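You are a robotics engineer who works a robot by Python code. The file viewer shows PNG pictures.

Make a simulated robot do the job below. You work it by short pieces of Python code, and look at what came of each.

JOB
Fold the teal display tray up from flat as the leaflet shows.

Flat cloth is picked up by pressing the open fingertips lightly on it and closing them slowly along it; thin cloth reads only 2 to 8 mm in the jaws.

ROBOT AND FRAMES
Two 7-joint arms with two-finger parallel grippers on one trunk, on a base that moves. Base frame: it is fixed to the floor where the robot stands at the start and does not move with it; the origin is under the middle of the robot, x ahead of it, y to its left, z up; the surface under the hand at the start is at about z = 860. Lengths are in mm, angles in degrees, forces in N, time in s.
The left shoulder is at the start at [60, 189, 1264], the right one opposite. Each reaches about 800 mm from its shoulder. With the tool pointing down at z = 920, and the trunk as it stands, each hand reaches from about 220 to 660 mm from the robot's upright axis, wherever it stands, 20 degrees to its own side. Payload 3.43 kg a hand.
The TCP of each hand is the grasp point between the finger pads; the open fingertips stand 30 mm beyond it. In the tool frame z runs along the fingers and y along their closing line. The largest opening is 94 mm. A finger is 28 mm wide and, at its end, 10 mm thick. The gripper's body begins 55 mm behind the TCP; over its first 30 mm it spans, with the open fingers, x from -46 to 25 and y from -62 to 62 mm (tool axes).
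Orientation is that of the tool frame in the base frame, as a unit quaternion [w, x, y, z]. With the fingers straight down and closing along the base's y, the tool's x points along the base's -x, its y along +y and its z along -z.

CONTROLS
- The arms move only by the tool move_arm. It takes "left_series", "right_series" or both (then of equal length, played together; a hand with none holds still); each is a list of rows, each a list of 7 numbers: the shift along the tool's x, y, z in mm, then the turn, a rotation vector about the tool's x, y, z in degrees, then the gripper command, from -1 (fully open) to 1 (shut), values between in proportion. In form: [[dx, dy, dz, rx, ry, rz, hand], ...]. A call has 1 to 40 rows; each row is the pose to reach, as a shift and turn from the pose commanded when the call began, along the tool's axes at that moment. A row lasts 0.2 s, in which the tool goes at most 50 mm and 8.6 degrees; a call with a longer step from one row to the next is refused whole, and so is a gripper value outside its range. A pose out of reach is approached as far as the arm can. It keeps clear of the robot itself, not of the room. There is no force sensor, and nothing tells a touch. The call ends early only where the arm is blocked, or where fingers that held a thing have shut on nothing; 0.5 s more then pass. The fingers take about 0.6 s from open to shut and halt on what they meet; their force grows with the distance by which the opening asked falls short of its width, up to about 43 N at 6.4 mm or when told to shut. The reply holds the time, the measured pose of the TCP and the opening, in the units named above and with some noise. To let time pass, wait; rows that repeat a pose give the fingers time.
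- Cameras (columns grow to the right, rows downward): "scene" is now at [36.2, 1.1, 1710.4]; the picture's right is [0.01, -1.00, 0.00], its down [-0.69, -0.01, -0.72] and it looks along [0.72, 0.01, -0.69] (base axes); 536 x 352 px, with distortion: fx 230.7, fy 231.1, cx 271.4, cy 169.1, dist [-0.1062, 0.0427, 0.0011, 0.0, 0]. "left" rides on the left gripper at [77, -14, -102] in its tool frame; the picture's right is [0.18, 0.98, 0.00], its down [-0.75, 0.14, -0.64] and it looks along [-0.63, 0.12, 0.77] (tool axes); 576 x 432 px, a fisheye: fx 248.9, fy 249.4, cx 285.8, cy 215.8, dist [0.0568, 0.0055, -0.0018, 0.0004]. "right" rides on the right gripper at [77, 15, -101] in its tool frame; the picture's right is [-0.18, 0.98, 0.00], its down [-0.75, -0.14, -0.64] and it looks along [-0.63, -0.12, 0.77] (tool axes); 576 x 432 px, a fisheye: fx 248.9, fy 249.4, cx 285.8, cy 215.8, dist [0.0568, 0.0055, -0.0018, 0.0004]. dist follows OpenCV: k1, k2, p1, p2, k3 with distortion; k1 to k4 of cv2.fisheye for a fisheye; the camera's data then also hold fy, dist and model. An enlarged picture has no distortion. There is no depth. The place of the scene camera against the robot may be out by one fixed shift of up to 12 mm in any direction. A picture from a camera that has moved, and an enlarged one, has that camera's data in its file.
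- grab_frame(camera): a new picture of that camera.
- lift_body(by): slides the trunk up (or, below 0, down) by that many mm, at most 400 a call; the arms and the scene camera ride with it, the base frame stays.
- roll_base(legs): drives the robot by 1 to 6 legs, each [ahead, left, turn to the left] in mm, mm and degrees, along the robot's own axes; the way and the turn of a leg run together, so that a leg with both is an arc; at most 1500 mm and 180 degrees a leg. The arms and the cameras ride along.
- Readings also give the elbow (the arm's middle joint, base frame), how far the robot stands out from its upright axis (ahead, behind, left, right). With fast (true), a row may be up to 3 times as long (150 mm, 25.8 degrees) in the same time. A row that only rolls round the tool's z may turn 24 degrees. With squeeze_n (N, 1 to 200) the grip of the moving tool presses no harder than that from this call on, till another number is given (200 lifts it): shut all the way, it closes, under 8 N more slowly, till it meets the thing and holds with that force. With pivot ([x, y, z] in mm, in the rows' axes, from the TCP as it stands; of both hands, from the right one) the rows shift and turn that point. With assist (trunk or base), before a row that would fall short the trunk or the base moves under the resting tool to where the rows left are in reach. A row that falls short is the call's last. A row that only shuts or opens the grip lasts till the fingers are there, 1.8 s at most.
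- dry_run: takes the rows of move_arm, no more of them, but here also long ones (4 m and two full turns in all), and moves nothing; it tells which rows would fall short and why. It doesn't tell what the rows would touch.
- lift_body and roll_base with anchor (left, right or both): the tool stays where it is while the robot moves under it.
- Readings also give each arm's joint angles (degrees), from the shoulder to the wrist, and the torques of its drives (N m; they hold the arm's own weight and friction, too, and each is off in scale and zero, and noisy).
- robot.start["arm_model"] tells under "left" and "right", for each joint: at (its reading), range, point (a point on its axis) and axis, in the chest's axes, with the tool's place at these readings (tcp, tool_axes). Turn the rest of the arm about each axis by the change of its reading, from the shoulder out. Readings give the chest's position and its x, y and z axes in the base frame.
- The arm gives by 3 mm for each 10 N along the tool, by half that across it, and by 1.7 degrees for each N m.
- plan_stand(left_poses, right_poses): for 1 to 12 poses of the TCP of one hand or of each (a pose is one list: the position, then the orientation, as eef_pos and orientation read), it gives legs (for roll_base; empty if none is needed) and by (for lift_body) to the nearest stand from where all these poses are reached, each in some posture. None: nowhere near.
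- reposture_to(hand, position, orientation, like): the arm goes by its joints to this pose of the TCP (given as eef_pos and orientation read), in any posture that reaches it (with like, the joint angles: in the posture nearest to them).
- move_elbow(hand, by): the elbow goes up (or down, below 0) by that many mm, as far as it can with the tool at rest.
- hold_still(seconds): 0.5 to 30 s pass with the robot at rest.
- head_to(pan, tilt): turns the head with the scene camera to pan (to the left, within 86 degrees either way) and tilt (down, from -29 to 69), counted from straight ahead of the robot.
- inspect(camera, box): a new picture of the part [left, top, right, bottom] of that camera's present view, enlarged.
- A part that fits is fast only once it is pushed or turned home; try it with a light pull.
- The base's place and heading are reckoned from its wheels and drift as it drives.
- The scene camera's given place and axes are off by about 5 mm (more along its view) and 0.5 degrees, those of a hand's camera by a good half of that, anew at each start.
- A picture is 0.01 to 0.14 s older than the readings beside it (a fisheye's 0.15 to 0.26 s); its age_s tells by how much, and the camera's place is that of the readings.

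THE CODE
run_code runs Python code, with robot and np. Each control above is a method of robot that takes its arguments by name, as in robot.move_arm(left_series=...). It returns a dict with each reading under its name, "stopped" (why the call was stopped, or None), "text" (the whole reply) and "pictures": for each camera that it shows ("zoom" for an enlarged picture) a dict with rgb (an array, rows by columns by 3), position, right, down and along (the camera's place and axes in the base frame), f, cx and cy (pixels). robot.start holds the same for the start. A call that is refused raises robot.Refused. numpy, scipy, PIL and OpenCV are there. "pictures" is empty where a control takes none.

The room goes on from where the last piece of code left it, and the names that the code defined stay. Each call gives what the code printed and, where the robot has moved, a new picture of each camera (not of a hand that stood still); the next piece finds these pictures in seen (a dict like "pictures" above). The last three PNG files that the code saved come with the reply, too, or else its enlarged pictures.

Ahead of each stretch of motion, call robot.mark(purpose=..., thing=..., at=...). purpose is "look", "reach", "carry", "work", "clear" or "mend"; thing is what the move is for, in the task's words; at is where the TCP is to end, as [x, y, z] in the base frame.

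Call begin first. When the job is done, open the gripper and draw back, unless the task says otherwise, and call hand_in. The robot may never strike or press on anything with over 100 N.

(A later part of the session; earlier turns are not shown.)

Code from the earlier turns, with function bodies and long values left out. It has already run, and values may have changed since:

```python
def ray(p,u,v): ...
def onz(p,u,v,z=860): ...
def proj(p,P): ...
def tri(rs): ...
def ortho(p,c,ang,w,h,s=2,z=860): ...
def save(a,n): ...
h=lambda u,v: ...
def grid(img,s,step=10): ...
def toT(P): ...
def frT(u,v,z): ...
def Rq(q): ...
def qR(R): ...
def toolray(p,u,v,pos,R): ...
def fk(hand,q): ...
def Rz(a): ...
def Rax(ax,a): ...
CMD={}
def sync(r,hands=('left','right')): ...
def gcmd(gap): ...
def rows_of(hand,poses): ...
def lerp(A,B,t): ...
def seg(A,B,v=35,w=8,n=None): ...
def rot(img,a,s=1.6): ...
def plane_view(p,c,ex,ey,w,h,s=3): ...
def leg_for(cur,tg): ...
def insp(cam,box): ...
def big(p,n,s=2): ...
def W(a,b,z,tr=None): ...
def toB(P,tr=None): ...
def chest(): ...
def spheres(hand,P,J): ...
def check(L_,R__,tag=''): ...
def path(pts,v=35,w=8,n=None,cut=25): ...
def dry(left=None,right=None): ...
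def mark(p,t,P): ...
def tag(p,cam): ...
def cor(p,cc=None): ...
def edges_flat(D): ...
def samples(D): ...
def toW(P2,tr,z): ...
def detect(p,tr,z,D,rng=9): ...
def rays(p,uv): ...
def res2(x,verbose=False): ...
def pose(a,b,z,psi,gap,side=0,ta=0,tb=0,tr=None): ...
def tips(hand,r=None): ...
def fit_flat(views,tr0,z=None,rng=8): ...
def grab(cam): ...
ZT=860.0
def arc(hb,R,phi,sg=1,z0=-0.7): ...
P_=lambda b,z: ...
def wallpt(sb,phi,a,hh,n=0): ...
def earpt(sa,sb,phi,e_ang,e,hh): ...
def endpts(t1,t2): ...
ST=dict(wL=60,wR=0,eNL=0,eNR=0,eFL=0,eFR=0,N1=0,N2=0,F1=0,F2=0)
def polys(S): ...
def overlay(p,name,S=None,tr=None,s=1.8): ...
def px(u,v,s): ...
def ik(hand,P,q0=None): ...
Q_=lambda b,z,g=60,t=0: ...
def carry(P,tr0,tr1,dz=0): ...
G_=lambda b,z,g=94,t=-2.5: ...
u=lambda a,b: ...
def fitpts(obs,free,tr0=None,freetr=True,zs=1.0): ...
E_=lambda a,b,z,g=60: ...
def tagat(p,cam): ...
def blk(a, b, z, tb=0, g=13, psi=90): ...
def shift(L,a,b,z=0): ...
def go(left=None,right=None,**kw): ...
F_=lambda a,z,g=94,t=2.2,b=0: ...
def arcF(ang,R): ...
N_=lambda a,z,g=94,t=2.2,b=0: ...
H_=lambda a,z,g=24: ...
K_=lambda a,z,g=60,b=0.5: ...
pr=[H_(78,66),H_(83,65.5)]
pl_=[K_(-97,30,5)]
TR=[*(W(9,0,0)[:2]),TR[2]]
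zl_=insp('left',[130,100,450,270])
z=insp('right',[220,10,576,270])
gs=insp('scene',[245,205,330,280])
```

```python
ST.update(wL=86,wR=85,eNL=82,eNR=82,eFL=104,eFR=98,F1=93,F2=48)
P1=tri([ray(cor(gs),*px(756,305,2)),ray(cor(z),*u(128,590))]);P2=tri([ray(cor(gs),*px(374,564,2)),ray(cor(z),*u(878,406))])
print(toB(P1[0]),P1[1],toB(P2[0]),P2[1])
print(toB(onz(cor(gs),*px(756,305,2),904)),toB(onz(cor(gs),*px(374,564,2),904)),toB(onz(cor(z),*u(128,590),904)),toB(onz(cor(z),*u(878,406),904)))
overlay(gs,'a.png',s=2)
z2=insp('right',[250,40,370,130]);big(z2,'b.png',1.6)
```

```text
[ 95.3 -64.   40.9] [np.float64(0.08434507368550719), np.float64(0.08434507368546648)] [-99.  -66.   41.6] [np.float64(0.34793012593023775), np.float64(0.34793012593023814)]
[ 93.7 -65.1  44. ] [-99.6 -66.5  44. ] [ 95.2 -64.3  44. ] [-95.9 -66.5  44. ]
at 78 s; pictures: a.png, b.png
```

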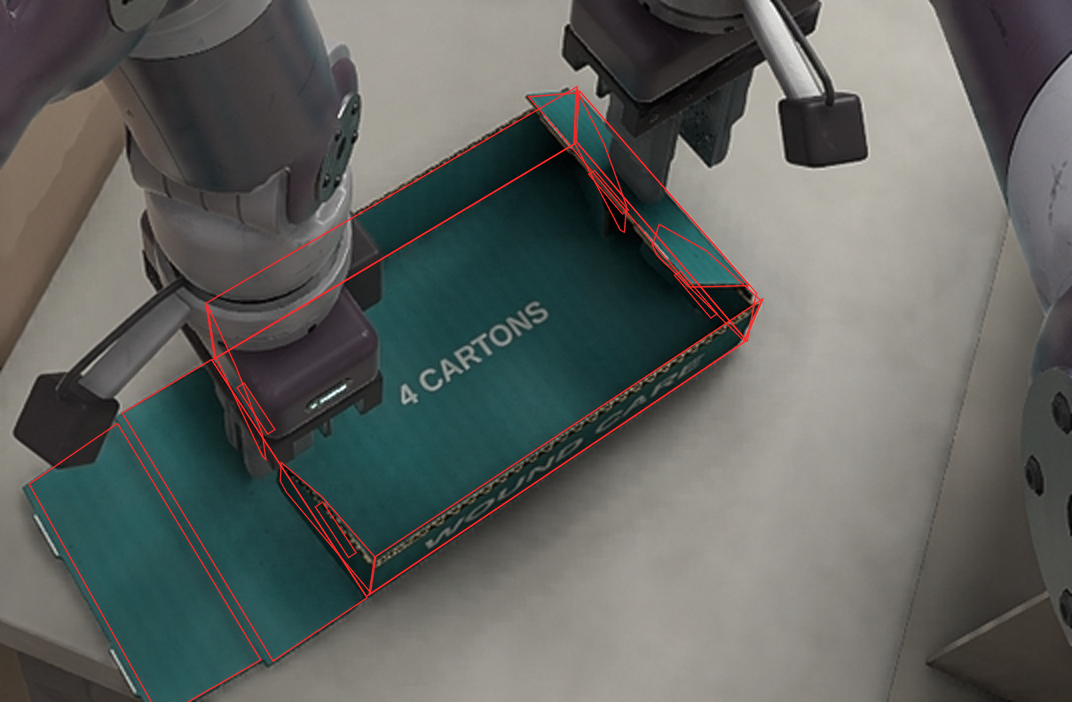

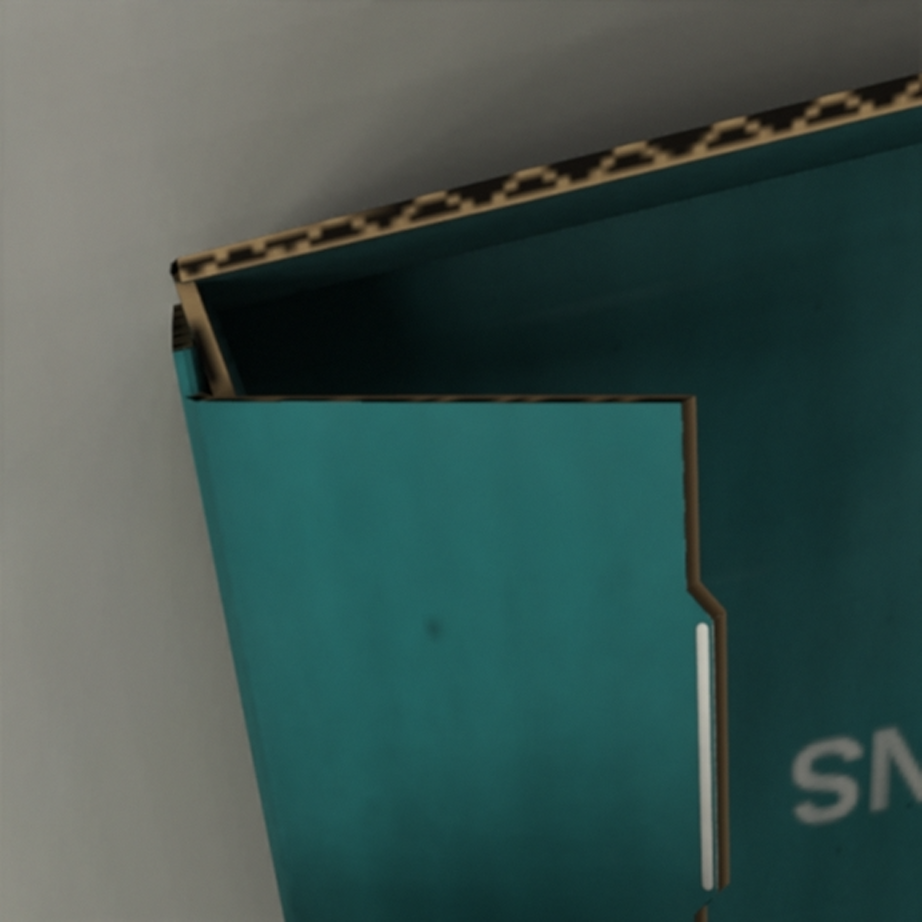

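```python
TR=[*(W(-2,0,0)[:2]),TR[2]]
I_=lambda a,z,g:pose(a-2,1,z-2,90,g,1)
pr=[I_(83,58,28),I_(80,48.5,31),I_(81.5,38,31)]
mark('work','far inner wall',pr[-1]);r=go([(CMD['left'][0],CMD['left'][1],gcmd(1))],pr);print(tips('left'),tips('right'))
ST.update(F1=88,F2=122,eFL=90,eFR=90)
z=insp('right',[220,10,450,270]);overlay(z,'b.png',s=1.8)
gs=insp('scene',[265,200,335,265]);big(gs,'c.png')
```

```text
left [687.1, 134.7, 921.6] err [-0.2  1.4  1.6] [-0.6 -0.1  0.1] gap 0.0 q [-21.8, 47.1, 30.4, 86.2, 0.9, 15.9, -35.0] tau [-0.23, -13.05, -11.67, -1.24, -0.2, -0.09, 0.08]
right [706.7, -66.0, 937.5] err [ 0.3 -1.2 11.5] [ 0.8 -0.1  0. ] gap 31.2 q [-7.6, 60.1, 17.4, 68.7, 1.3, 34.0, -27.5] tau [-0.34, -6.22, -2.33, -0.81, -0.09, -0.88, 0.05]
t 80.0 chest [295.7, 297.7, 1266.5]
[array([-105.1,    0.4,   31.6]), array([-105.1,    0.4,   31.6])] [array([80.2,  1.2, 47.7]), array([111.4,   1.2,  47.3])]
at 81 s; pictures: scene, right, left, b.png, c.png
```

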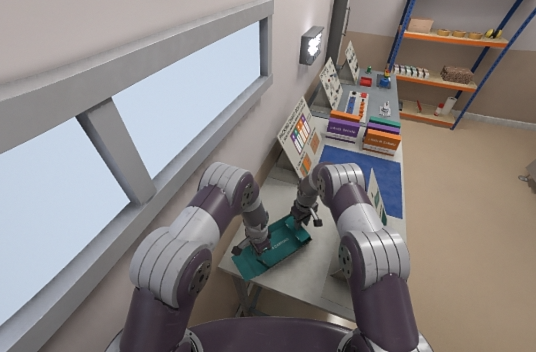

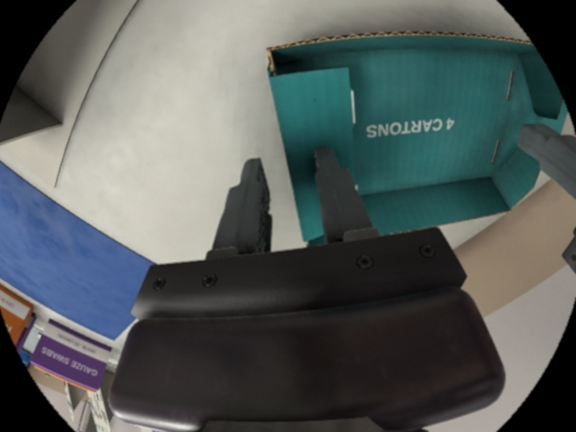

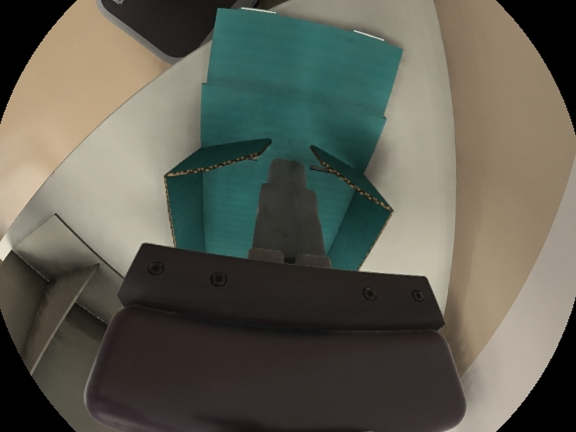

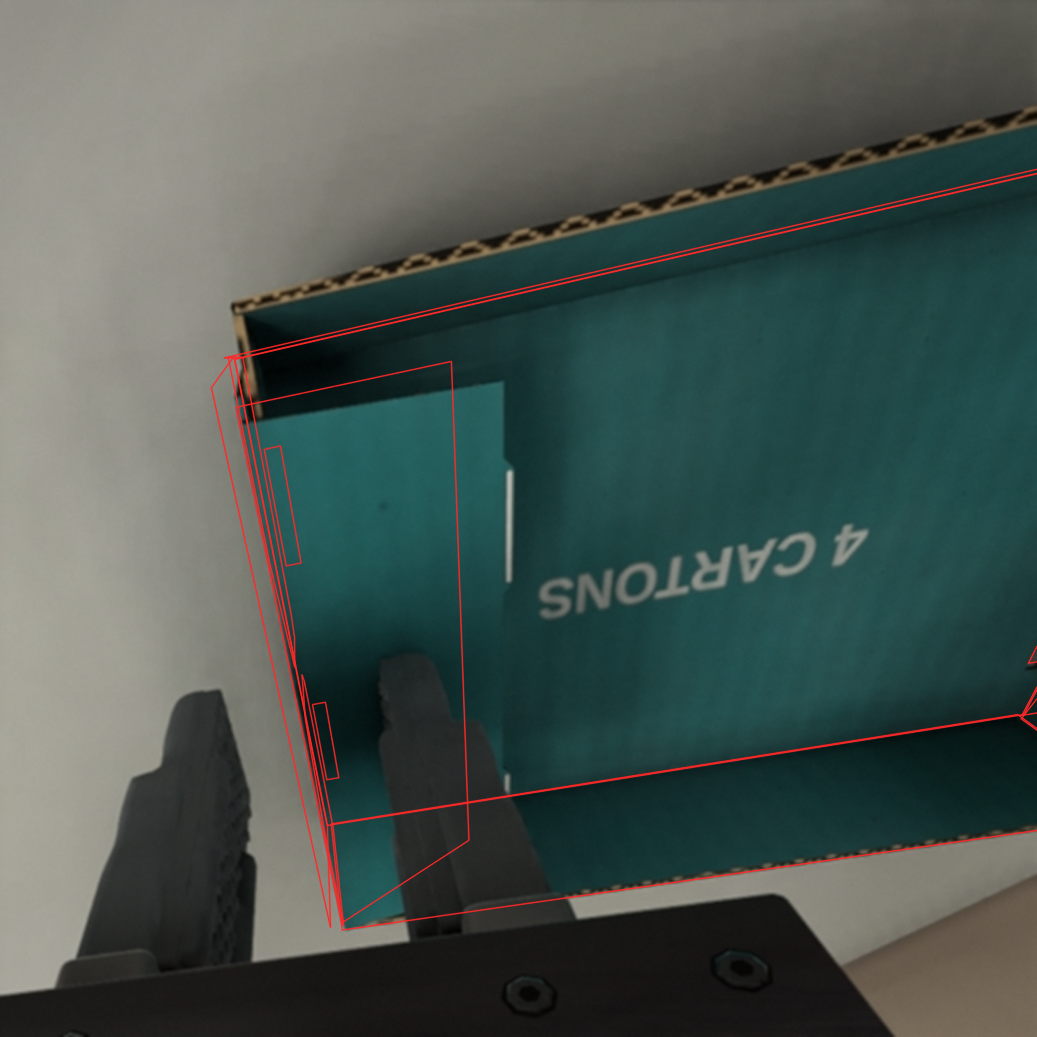

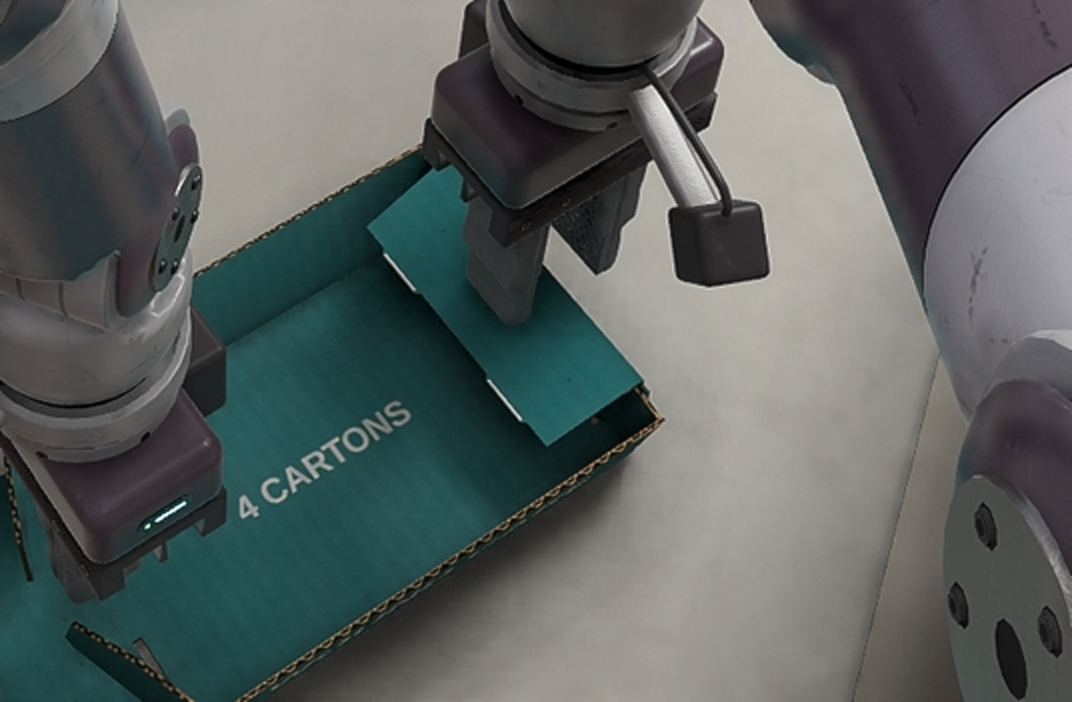

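```python
pr=[I_(81,50,31),I_(84,60,31),I_(88,66,31)]
pl_=[K_(-104,36,1),K_(-104,58,1),K_(-109,62,34),K_(-114,57,68)]
mark('mend','near ears',pl_[-1]);r=go(pl_,pr);print(tips('left'),tips('right'))
ST.update(F1=90,F2=52,wL=69,wR=65,eNL=68,eNR=68)
zl_=insp('left',[130,100,450,270]);overlay(zl_,'a.png',s=1.8)
z=insp('right',[220,10,576,270]);overlay(z,'b.png',s=1.8)
```

```text
left [685.2, 142.9, 947.8] err [-1.2 -0.4  0.8] [-0.1 -0.2  0.1] gap 68.0 q [-21.3, 41.2, 31.0, 91.2, -0.7, 16.2, -34.0] tau [0.34, -12.93, -11.6, -0.98, -0.16, -0.18, 0.02]
right [706.9, -73.2, 955.6] err [-0.1 -2.   1.6] [ 0.2 -0.2  0.1] gap 30.6 q [-7.2, 56.9, 17.4, 70.7, 0.4, 34.8, -27.2] tau [0.21, -14.56, -7.5, -3.97, 0.04, -0.03, 0.0]
t 82.9 chest [298.6, 297.0, 1266.4]
[array([-113.7,   33.4,   57.9]), array([-113.7,  -34.6,   57.7])] [array([88. ,  0.8, 65.7]), array([118.6,   0.8,  65.5])]
at 83 s; pictures: scene, right, left, a.png, b.png
```

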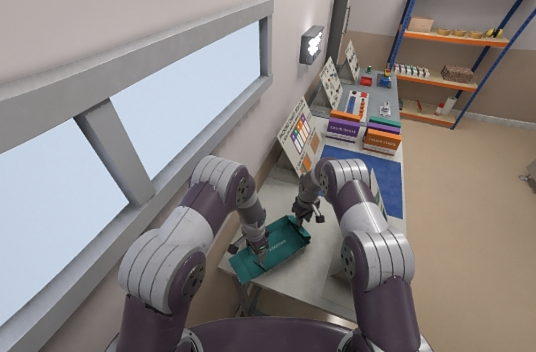

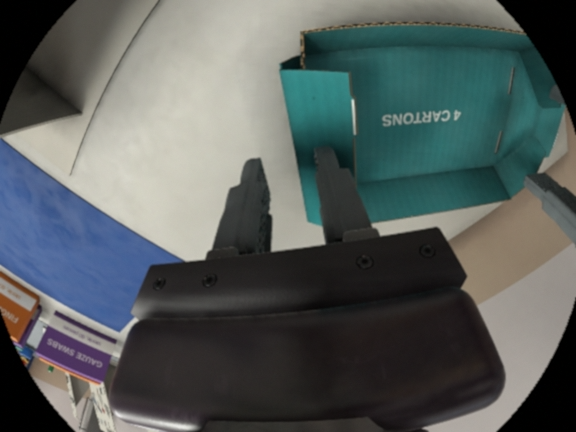

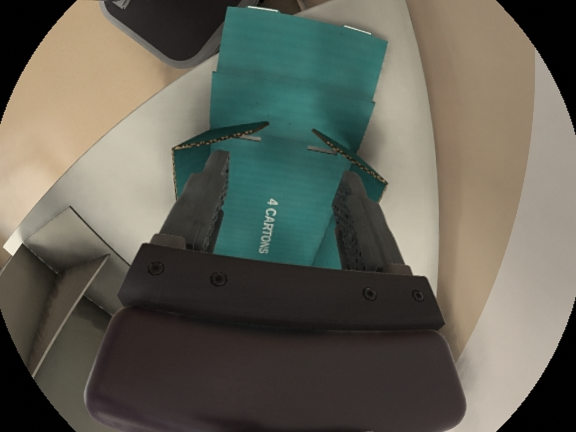

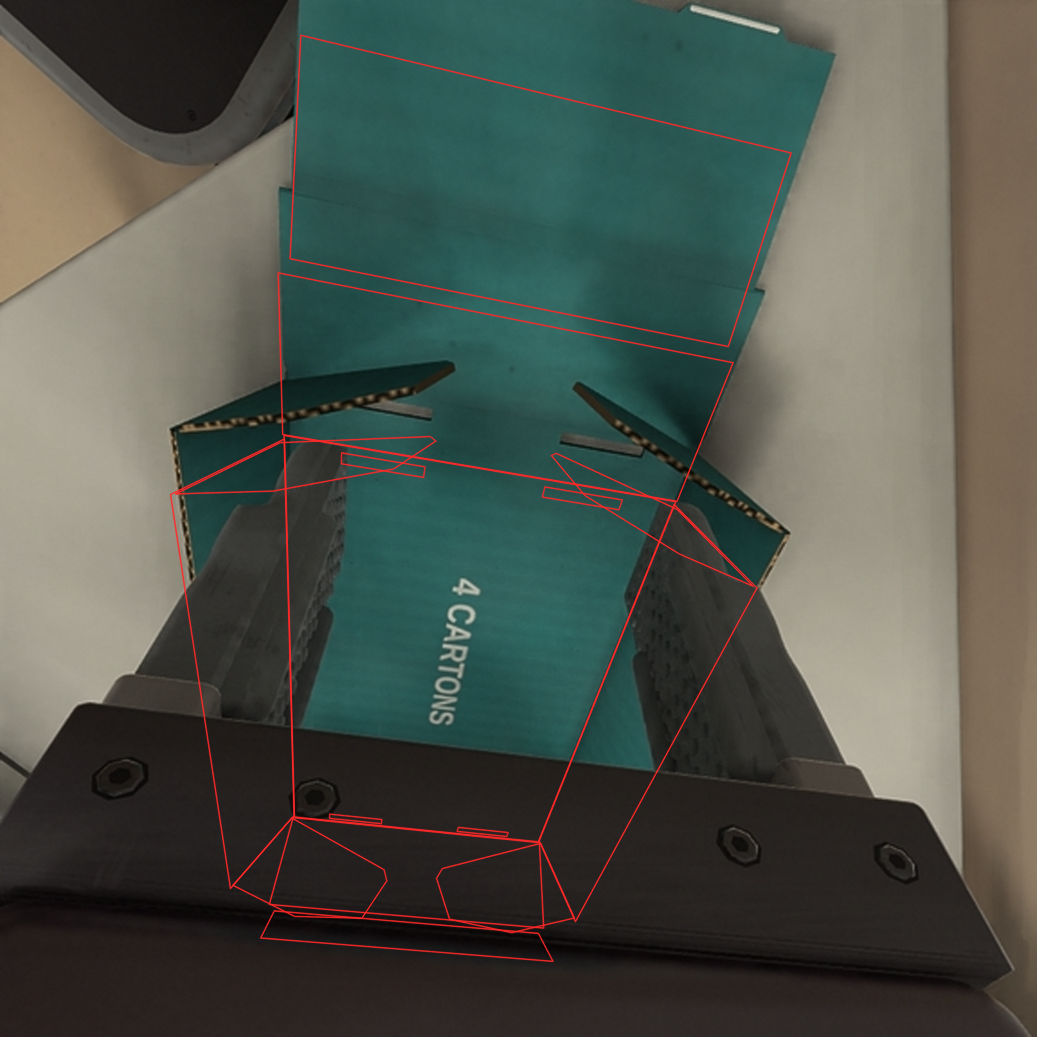

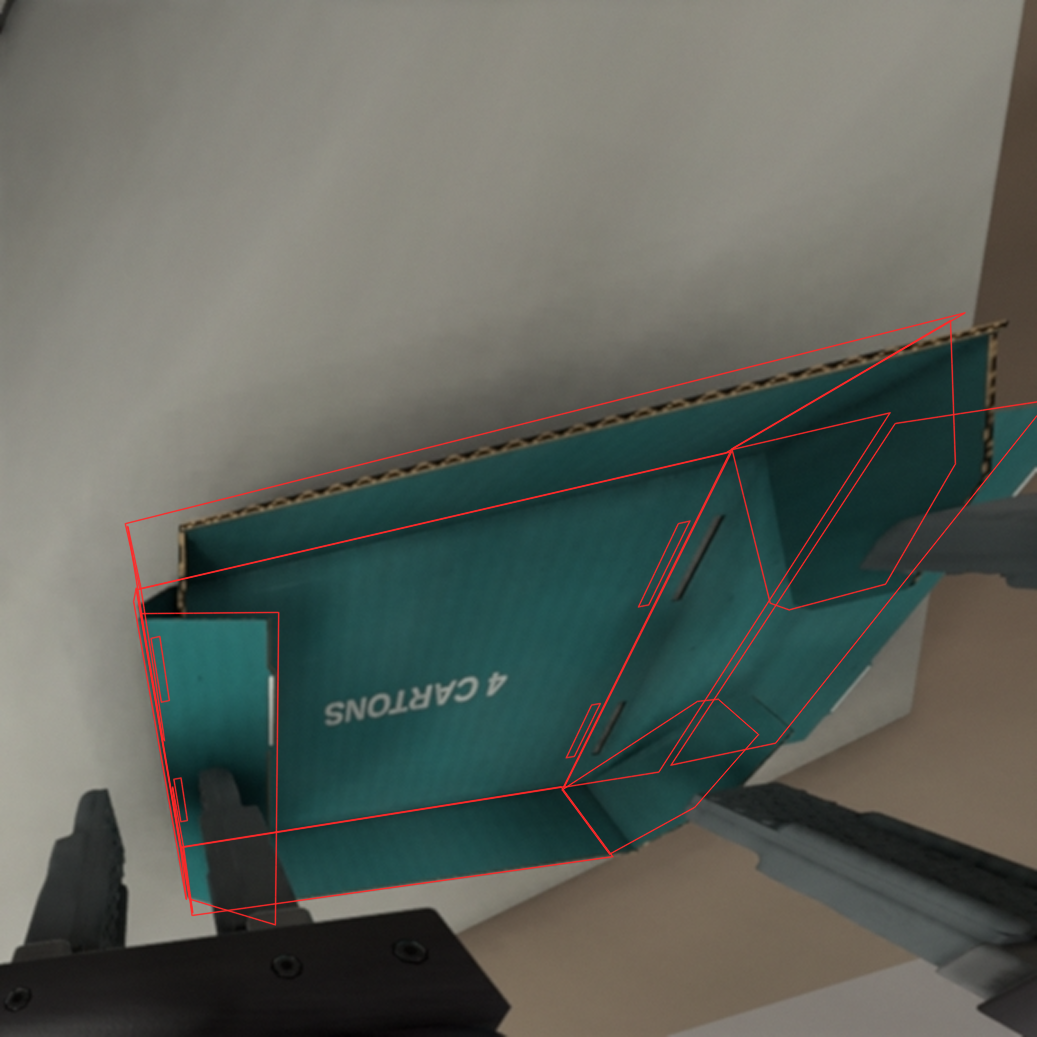

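```python
zl_=insp('left',[130,100,450,270]);z=insp('right',[220,10,576,270])
x=fitpts([(zl_,u(835,55),lambda S:(-190,55,1.6)),(zl_,u(280,189),lambda S:(-143.5,-61,1.6)),(zl_,u(764,292),lambda S:(-143.5,61,1.6)),(zl_,u(602,445),lambda S:(-95,31.2,1.6)),
 (zl_,u(178,433),lambda S:wallpt(-1,S['wR'],-98,43)),(zl_,u(783,535),lambda S:wallpt(1,S['wL'],-98,43)),(zl_,u(455,372),lambda S:earpt(-1,-1,S['wR'],S['eNR'],56,26)),(zl_,u(573,391),lambda S:earpt(-1,1,S['wL'],S['eNL'],56,26))],['wL','wR','eNL','eNR'])
print(toB([x[0],x[1],ZT]));TRl=list(x[:3]);ST.update(zip(['wL','wR','eNL','eNR'],x[3:7]))
ST.update(F1=70,F2=72,eFL=82,eFR=82)
overlay(zl_,'a.png',tr=TRl);overlay(z,'b.png',tr=TRl)
```

```text
fit [694.97, 48.92, -84.85, 79.37, 76.93, 66.08, 66.04, 2.28] res [1.9 1.5 1.3 0.2 2.8 3.4 2.6 2.6]
[-19.3   0.2   0. ]
at 83 s; pictures: a.png, b.png
```

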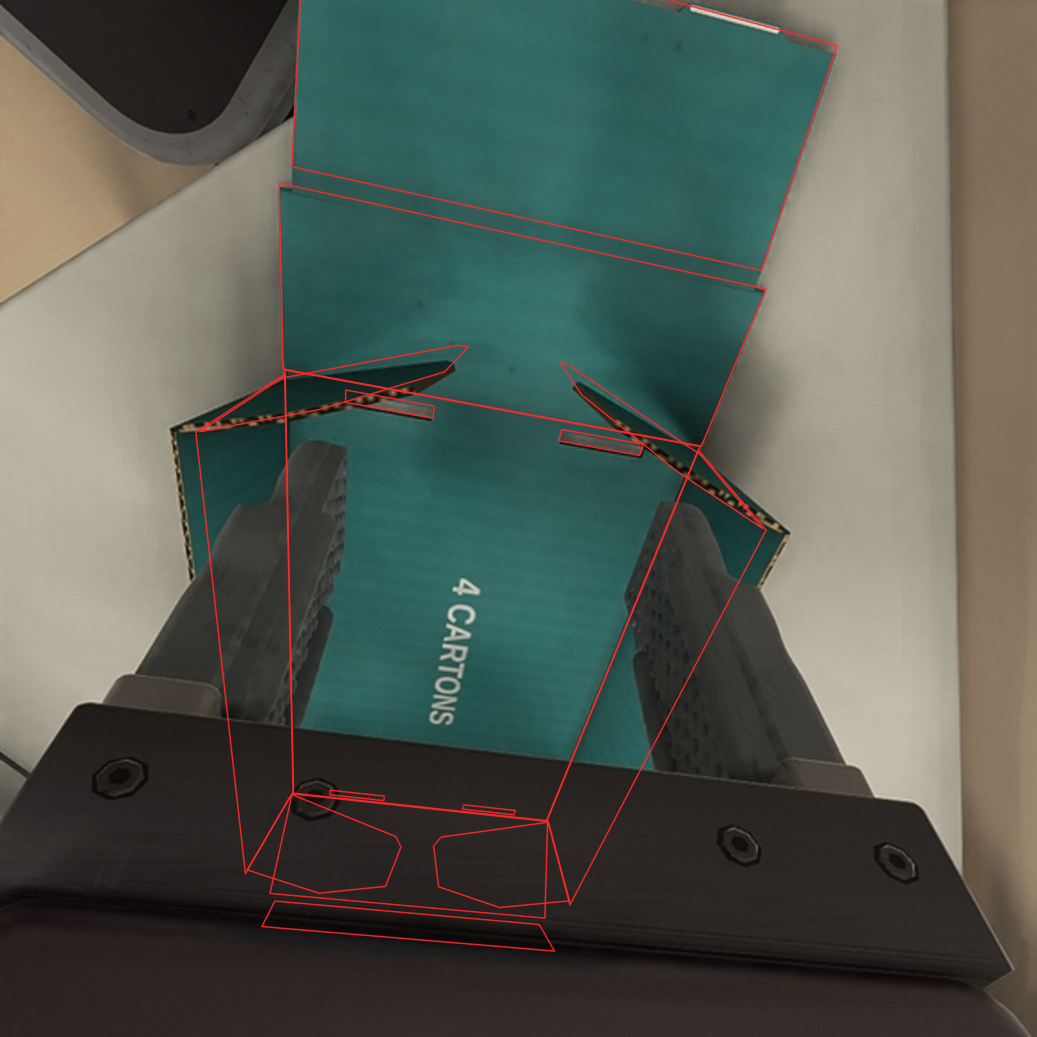

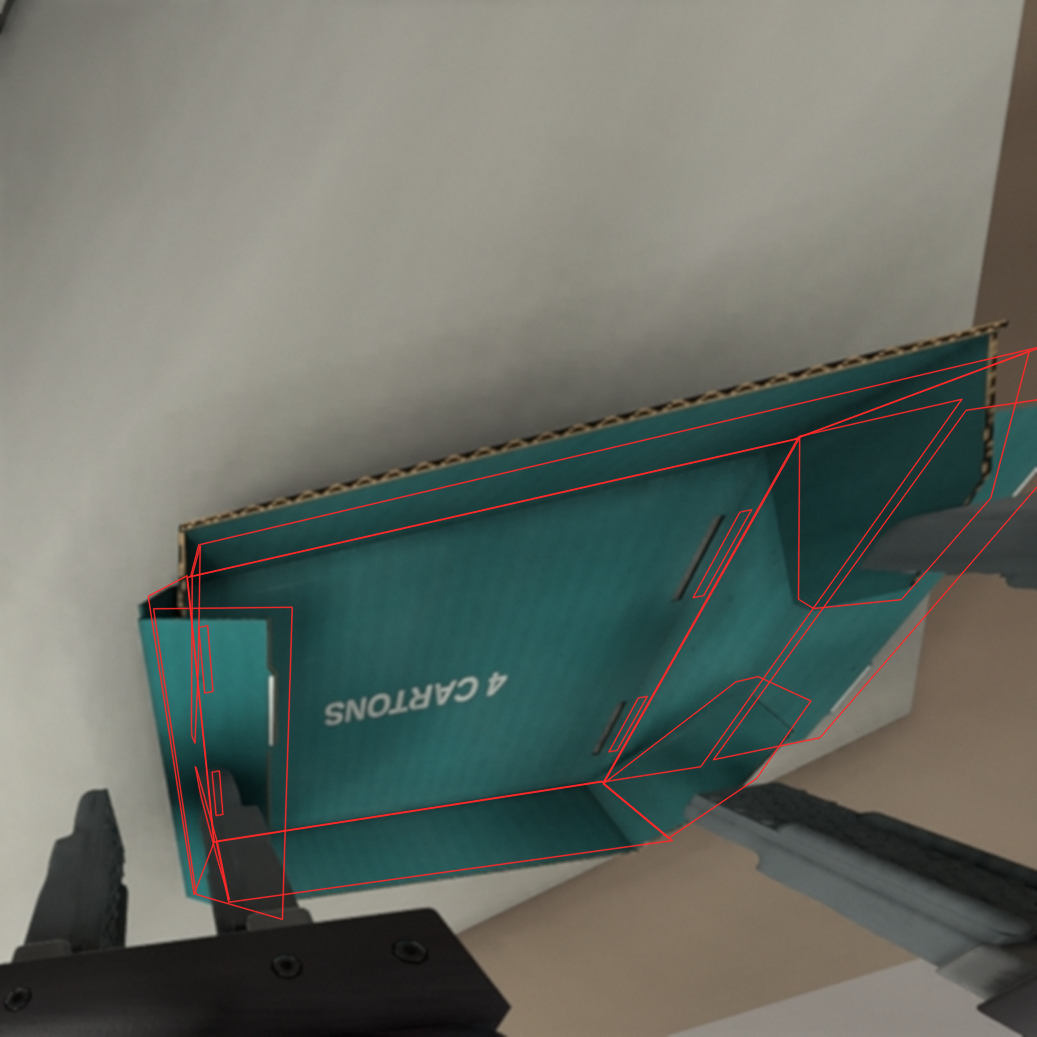

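```python
TR=[*(W(-15,0.3,0)[:2]),-84.7];ST.update(wL=69,wR=68,eNL=68,eNR=68,F1=72,F2=68)
gs=insp('scene',[228,200,338,290]);overlay(gs,'c.png');overlay(z,'b.png')
```

```text
at 83 s; pictures: c.png, b.png
```

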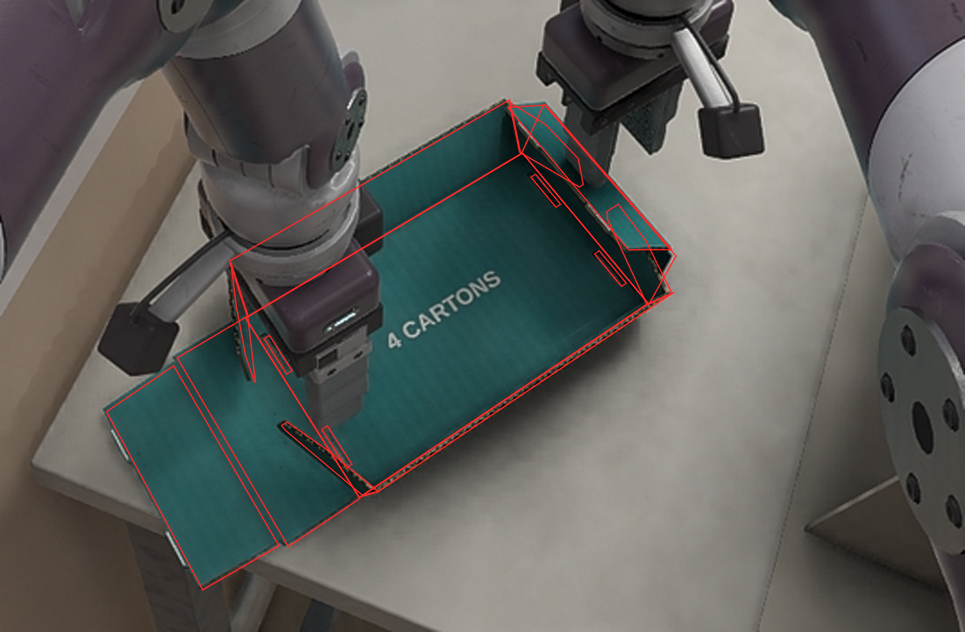

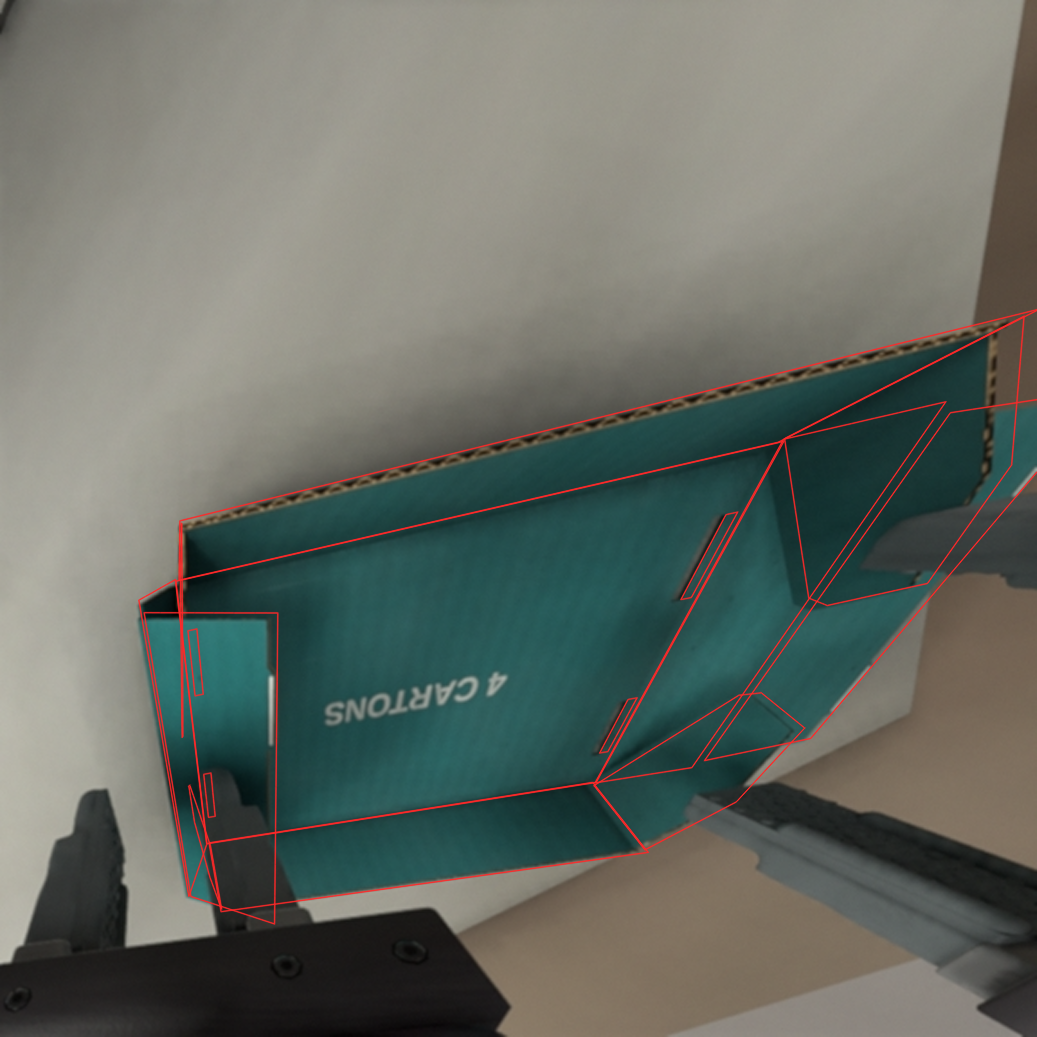

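```python
pl_=[K_(-113,z_,g,1) for z_,g in [(56,68),(46,68),(41,68),(37,55),(34.5,43),(33.5,32)]]
mark('work','long walls',pl_[-1]);r=go(pl_);print(tips('left'))
ST.update(wL=88,wR=88,eNL=70,eNR=70)
zl_=insp('left',[130,100,450,270]);overlay(zl_,'a.png',s=1.8)
z=insp('right',[220,10,576,270]);overlay(z,'b.png',s=1.8)
gs=insp('scene',[240,205,325,280]);overlay(gs,'c.png')
```

```text
left [685.3, 158.5, 927.1] err [-0.7  1.2  3.6] [-0.2 -0.3  0.1] gap 30.6 q [-19.7, 43.2, 32.6, 90.8, 0.0, 12.9, -36.2] tau [-0.95, -9.58, -8.06, -0.68, -0.1, -0.83, -0.02]
right [705.7, -72.2, 955.6] err [-1.3 -1.   1.6] [ 0.2 -0.2  0.1] gap 30.6 q [-7.2, 57.1, 17.3, 70.5, 0.4, 34.9, -27.1] tau [0.07, -15.05, -7.51, -3.95, 0.11, 0.04, 0.01]
t 84.5 chest [298.3, 296.7, 1267.1]
[array([-114.2,   15.8,   37.2]), array([-114.1,  -14.8,   37. ])]
at 84 s; pictures: scene, left, a.png, b.png, c.png
```

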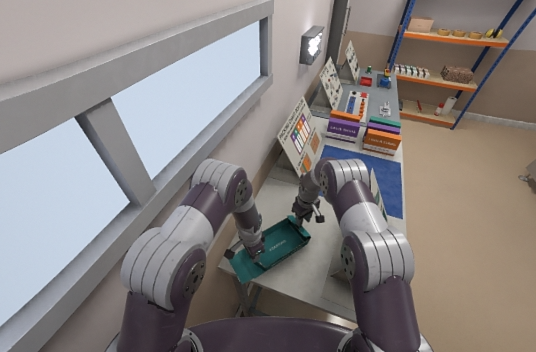

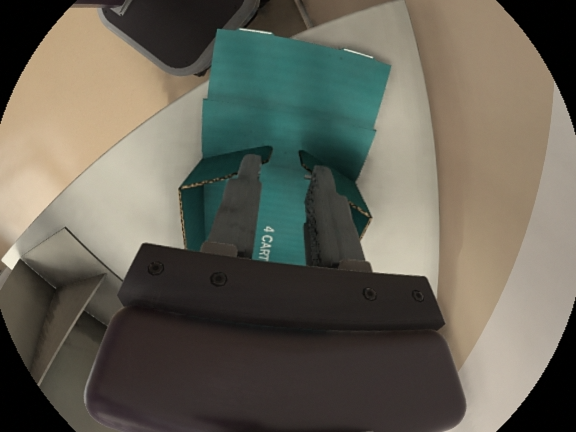

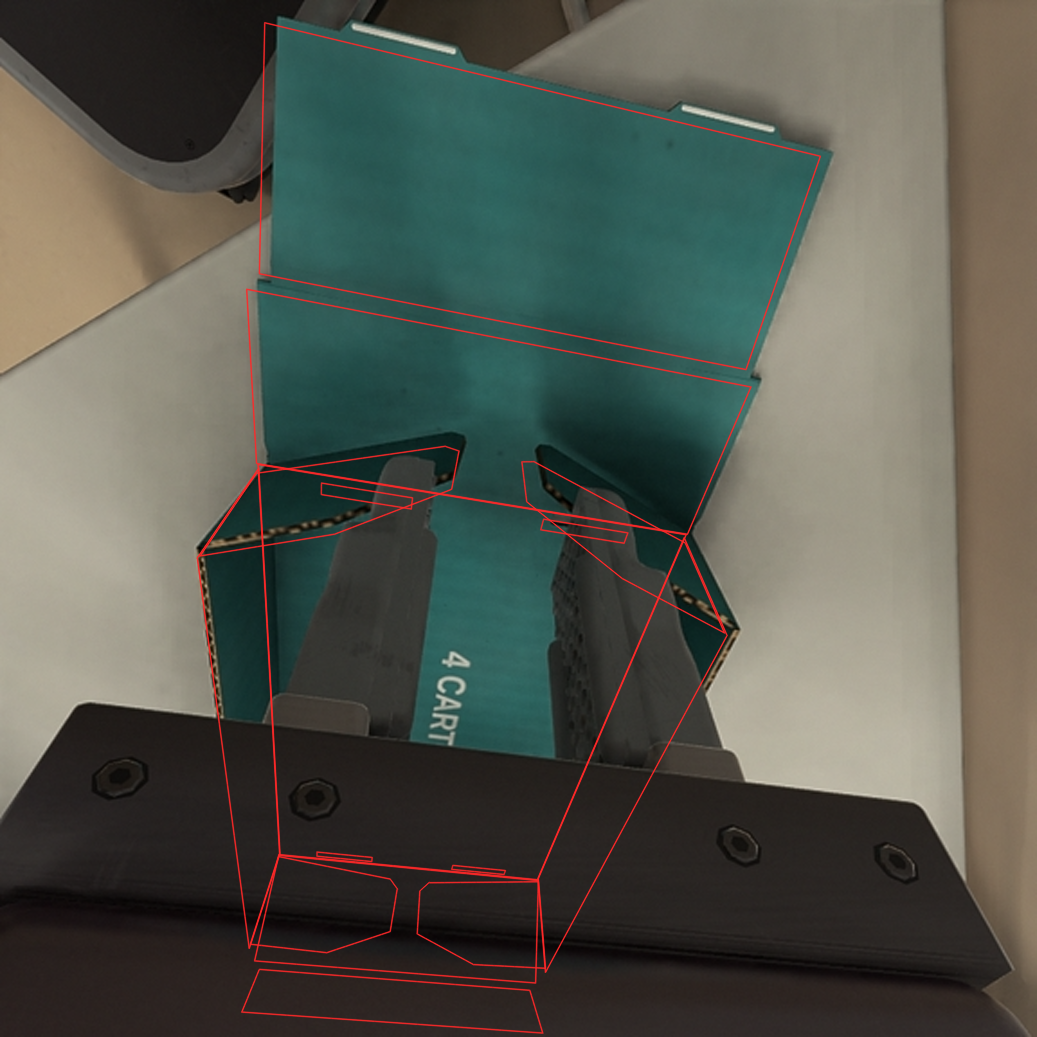

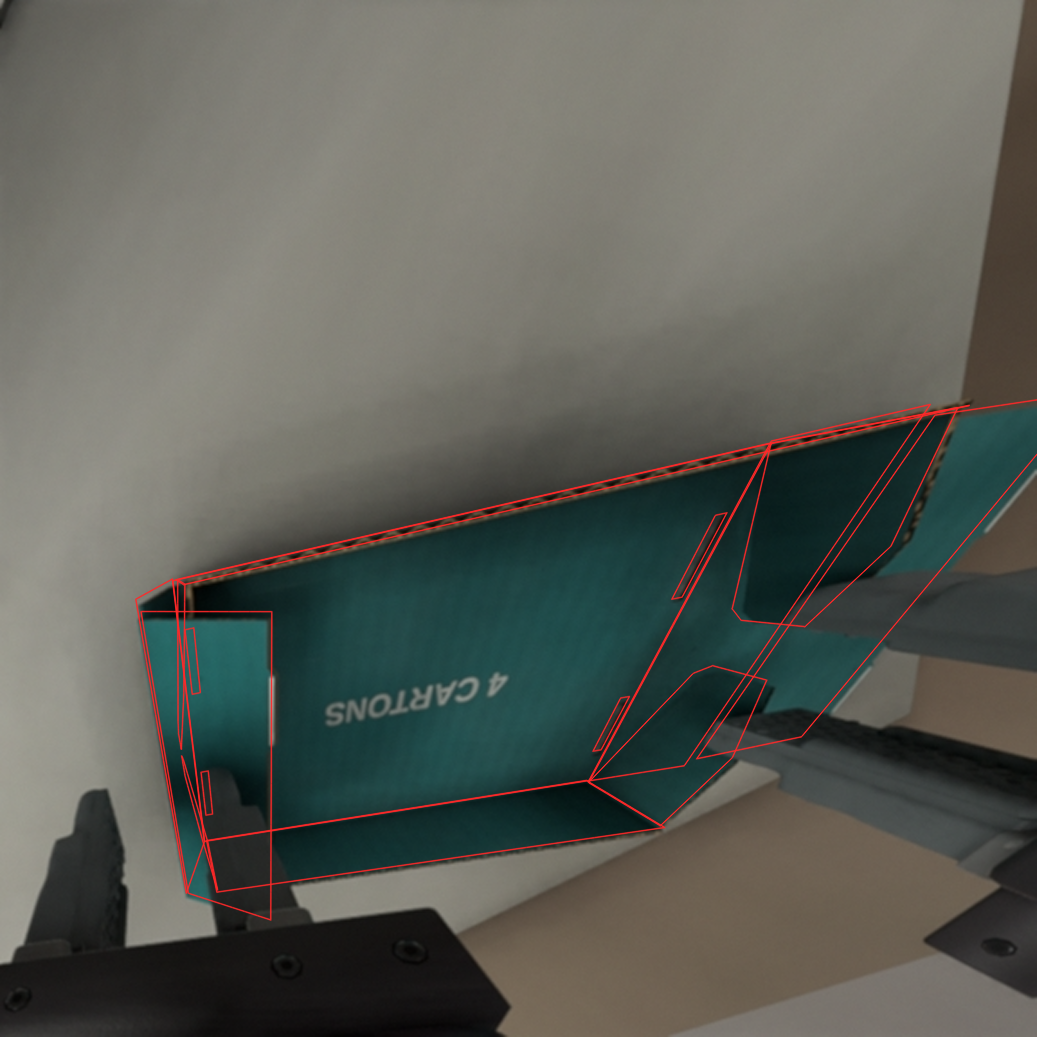

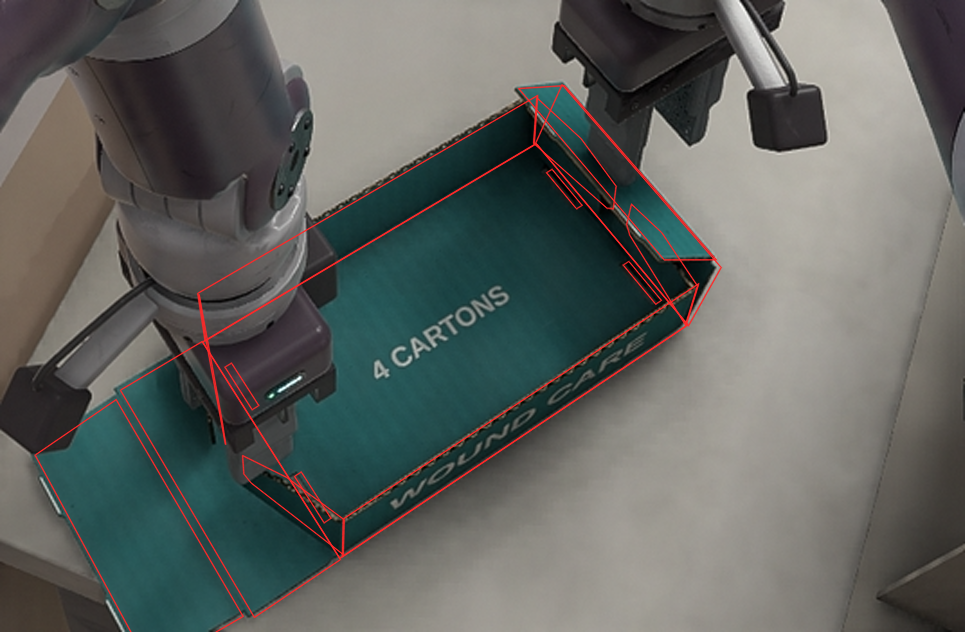

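```python
TR=[*(W(-1.7,0.5,0)[:2]),-84.8]
pr=[I_(96,66.5,31),I_(88.5,65,31),I_(83.5,58,31),I_(80.5,48.5,31),I_(82,38,31)]
mark('work','far inner wall',pr[-1]);r=go(right=pr);print(tips('left'),tips('right'))
ST.update(F1=88,F2=122,eFL=90,eFR=90)
z=insp('right',[220,10,450,270]);overlay(z,'b.png',s=1.8)
gs=insp('scene',[255,200,335,275]);big(gs,'c.png')
```

```text
left [685.5, 158.6, 927.2] err [-0.5  1.3  3.7] [-0.1 -0.1  0.1] gap 30.5 q [-19.8, 43.4, 32.5, 90.7, -0.5, 13.3, -35.8] tau [-1.06, -9.93, -9.72, -1.53, -0.04, -1.24, -0.05]
right [705.3, -50.4, 927.8] err [-0.1 -1.8  1.8] [ 0.1 -0.2  0.1] gap 30.9 q [-9.6, 59.5, 18.9, 70.1, 0.5, 31.4, -24.9] tau [0.94, -14.15, -6.49, -2.94, 0.01, 0.0, -0.02]
t 85.8 chest [298.2, 296.9, 1267.1]
[array([-112.6,   15.2,   37.2]), array([-112.6,  -15.3,   37.2])] [array([81.8,  0.8, 37.8]), array([112.7,   0.8,  37.8])]
at 86 s; pictures: scene, right, b.png, c.png
```

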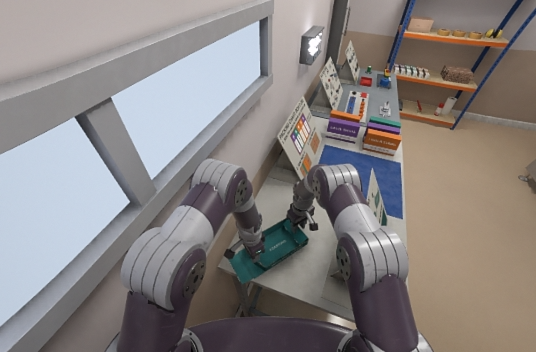

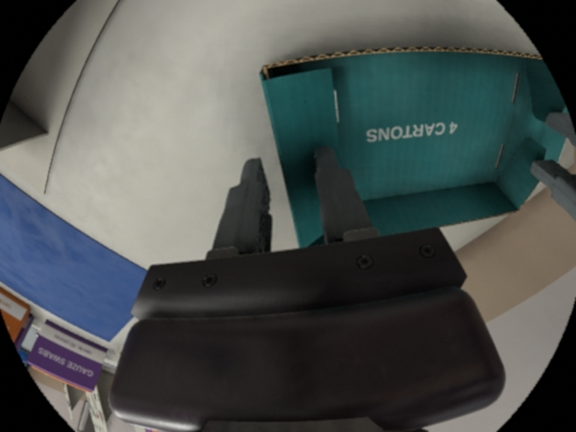

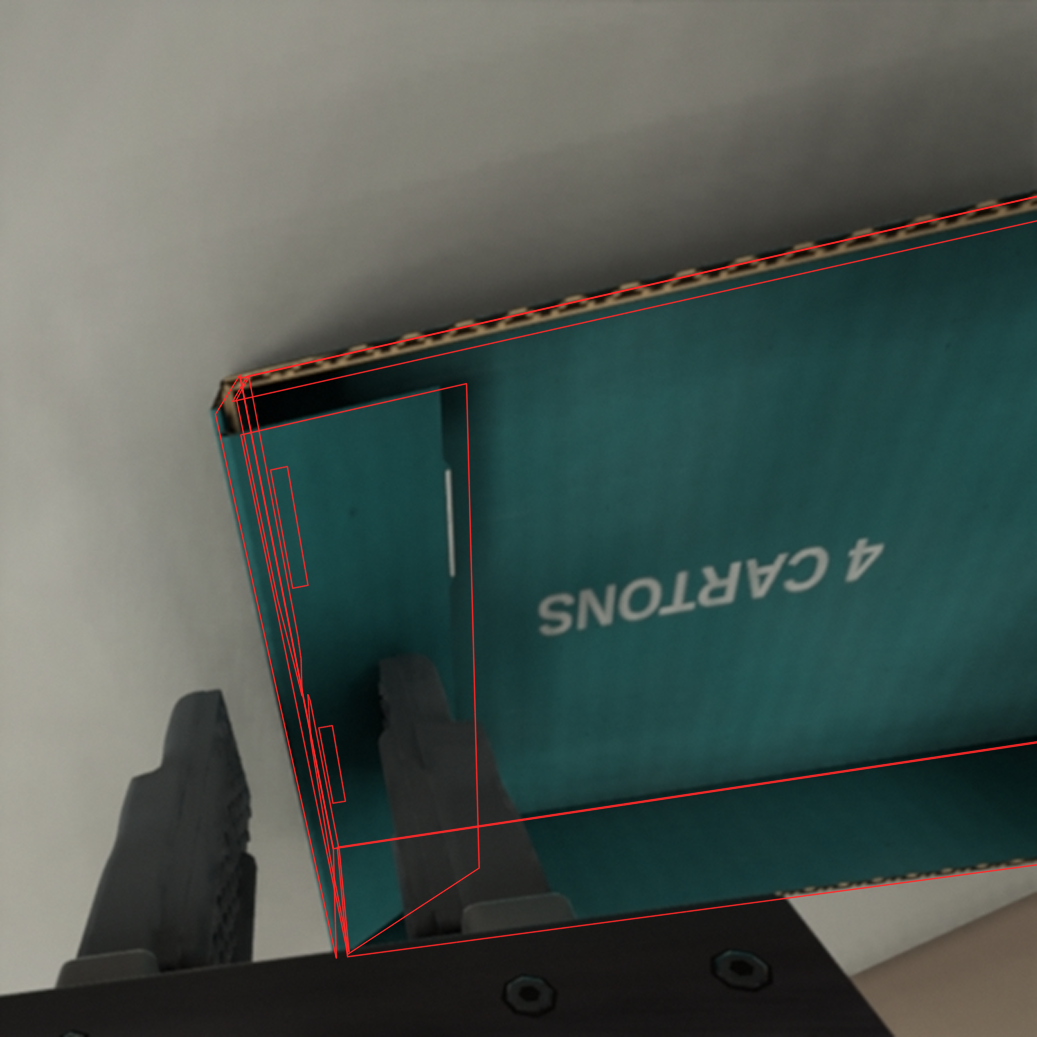

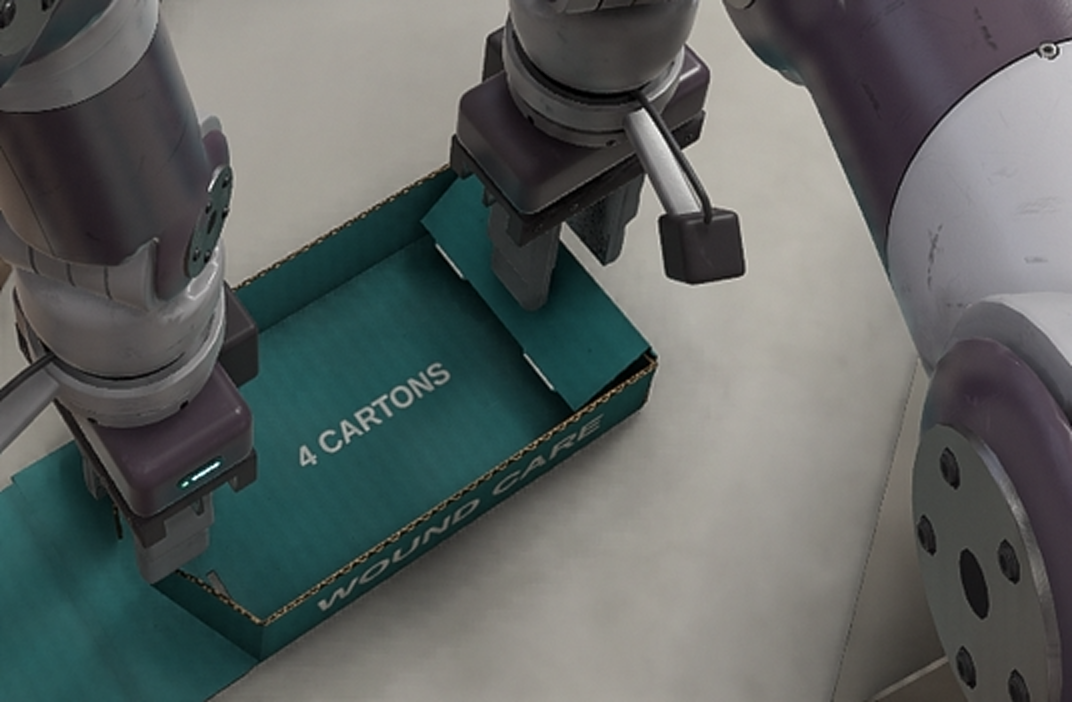

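```python
pr=[I_(85,29,27),I_(89,22,19),I_(91.5,18,12.5)]
mark('work','far inner wall',pr[-1]);r=go(right=pr);print(tips('left'),tips('right'))
ST.update(F1=88,F2=170)
z=insp('right',[230,50,420,270]);overlay(z,'b.png',s=1.8)
gs=insp('scene',[275,205,325,255]);big(gs,'c.png')
```

```text
left [685.7, 157.7, 925.6] err [-0.3  0.4  2.1] [-0.2 -0.2  0.1] gap 31.1 q [-19.7, 43.4, 32.6, 90.6, -0.3, 13.1, -36.0] tau [-0.78, -10.13, -9.43, -1.03, -0.07, -0.73, -0.04]
right [704.0, -52.7, 910.4] err [-1.5 -3.9  4.4] [ 0.2 -0.1  0.1] gap 12.7 q [-9.5, 62.5, 18.7, 67.8, 0.6, 30.9, -25.1] tau [-0.88, -12.0, -4.95, -1.62, 0.35, 0.07, 0.04]
t 87.0 chest [297.8, 297.4, 1267.4]
[array([-111.7,   15.7,   35.6]), array([-111.6,  -15.4,   35.6])] [array([93. , -0.8, 20.4]), array([105.7,  -0.7,  20.4])]
at 87 s; pictures: scene, right, b.png, c.png
```

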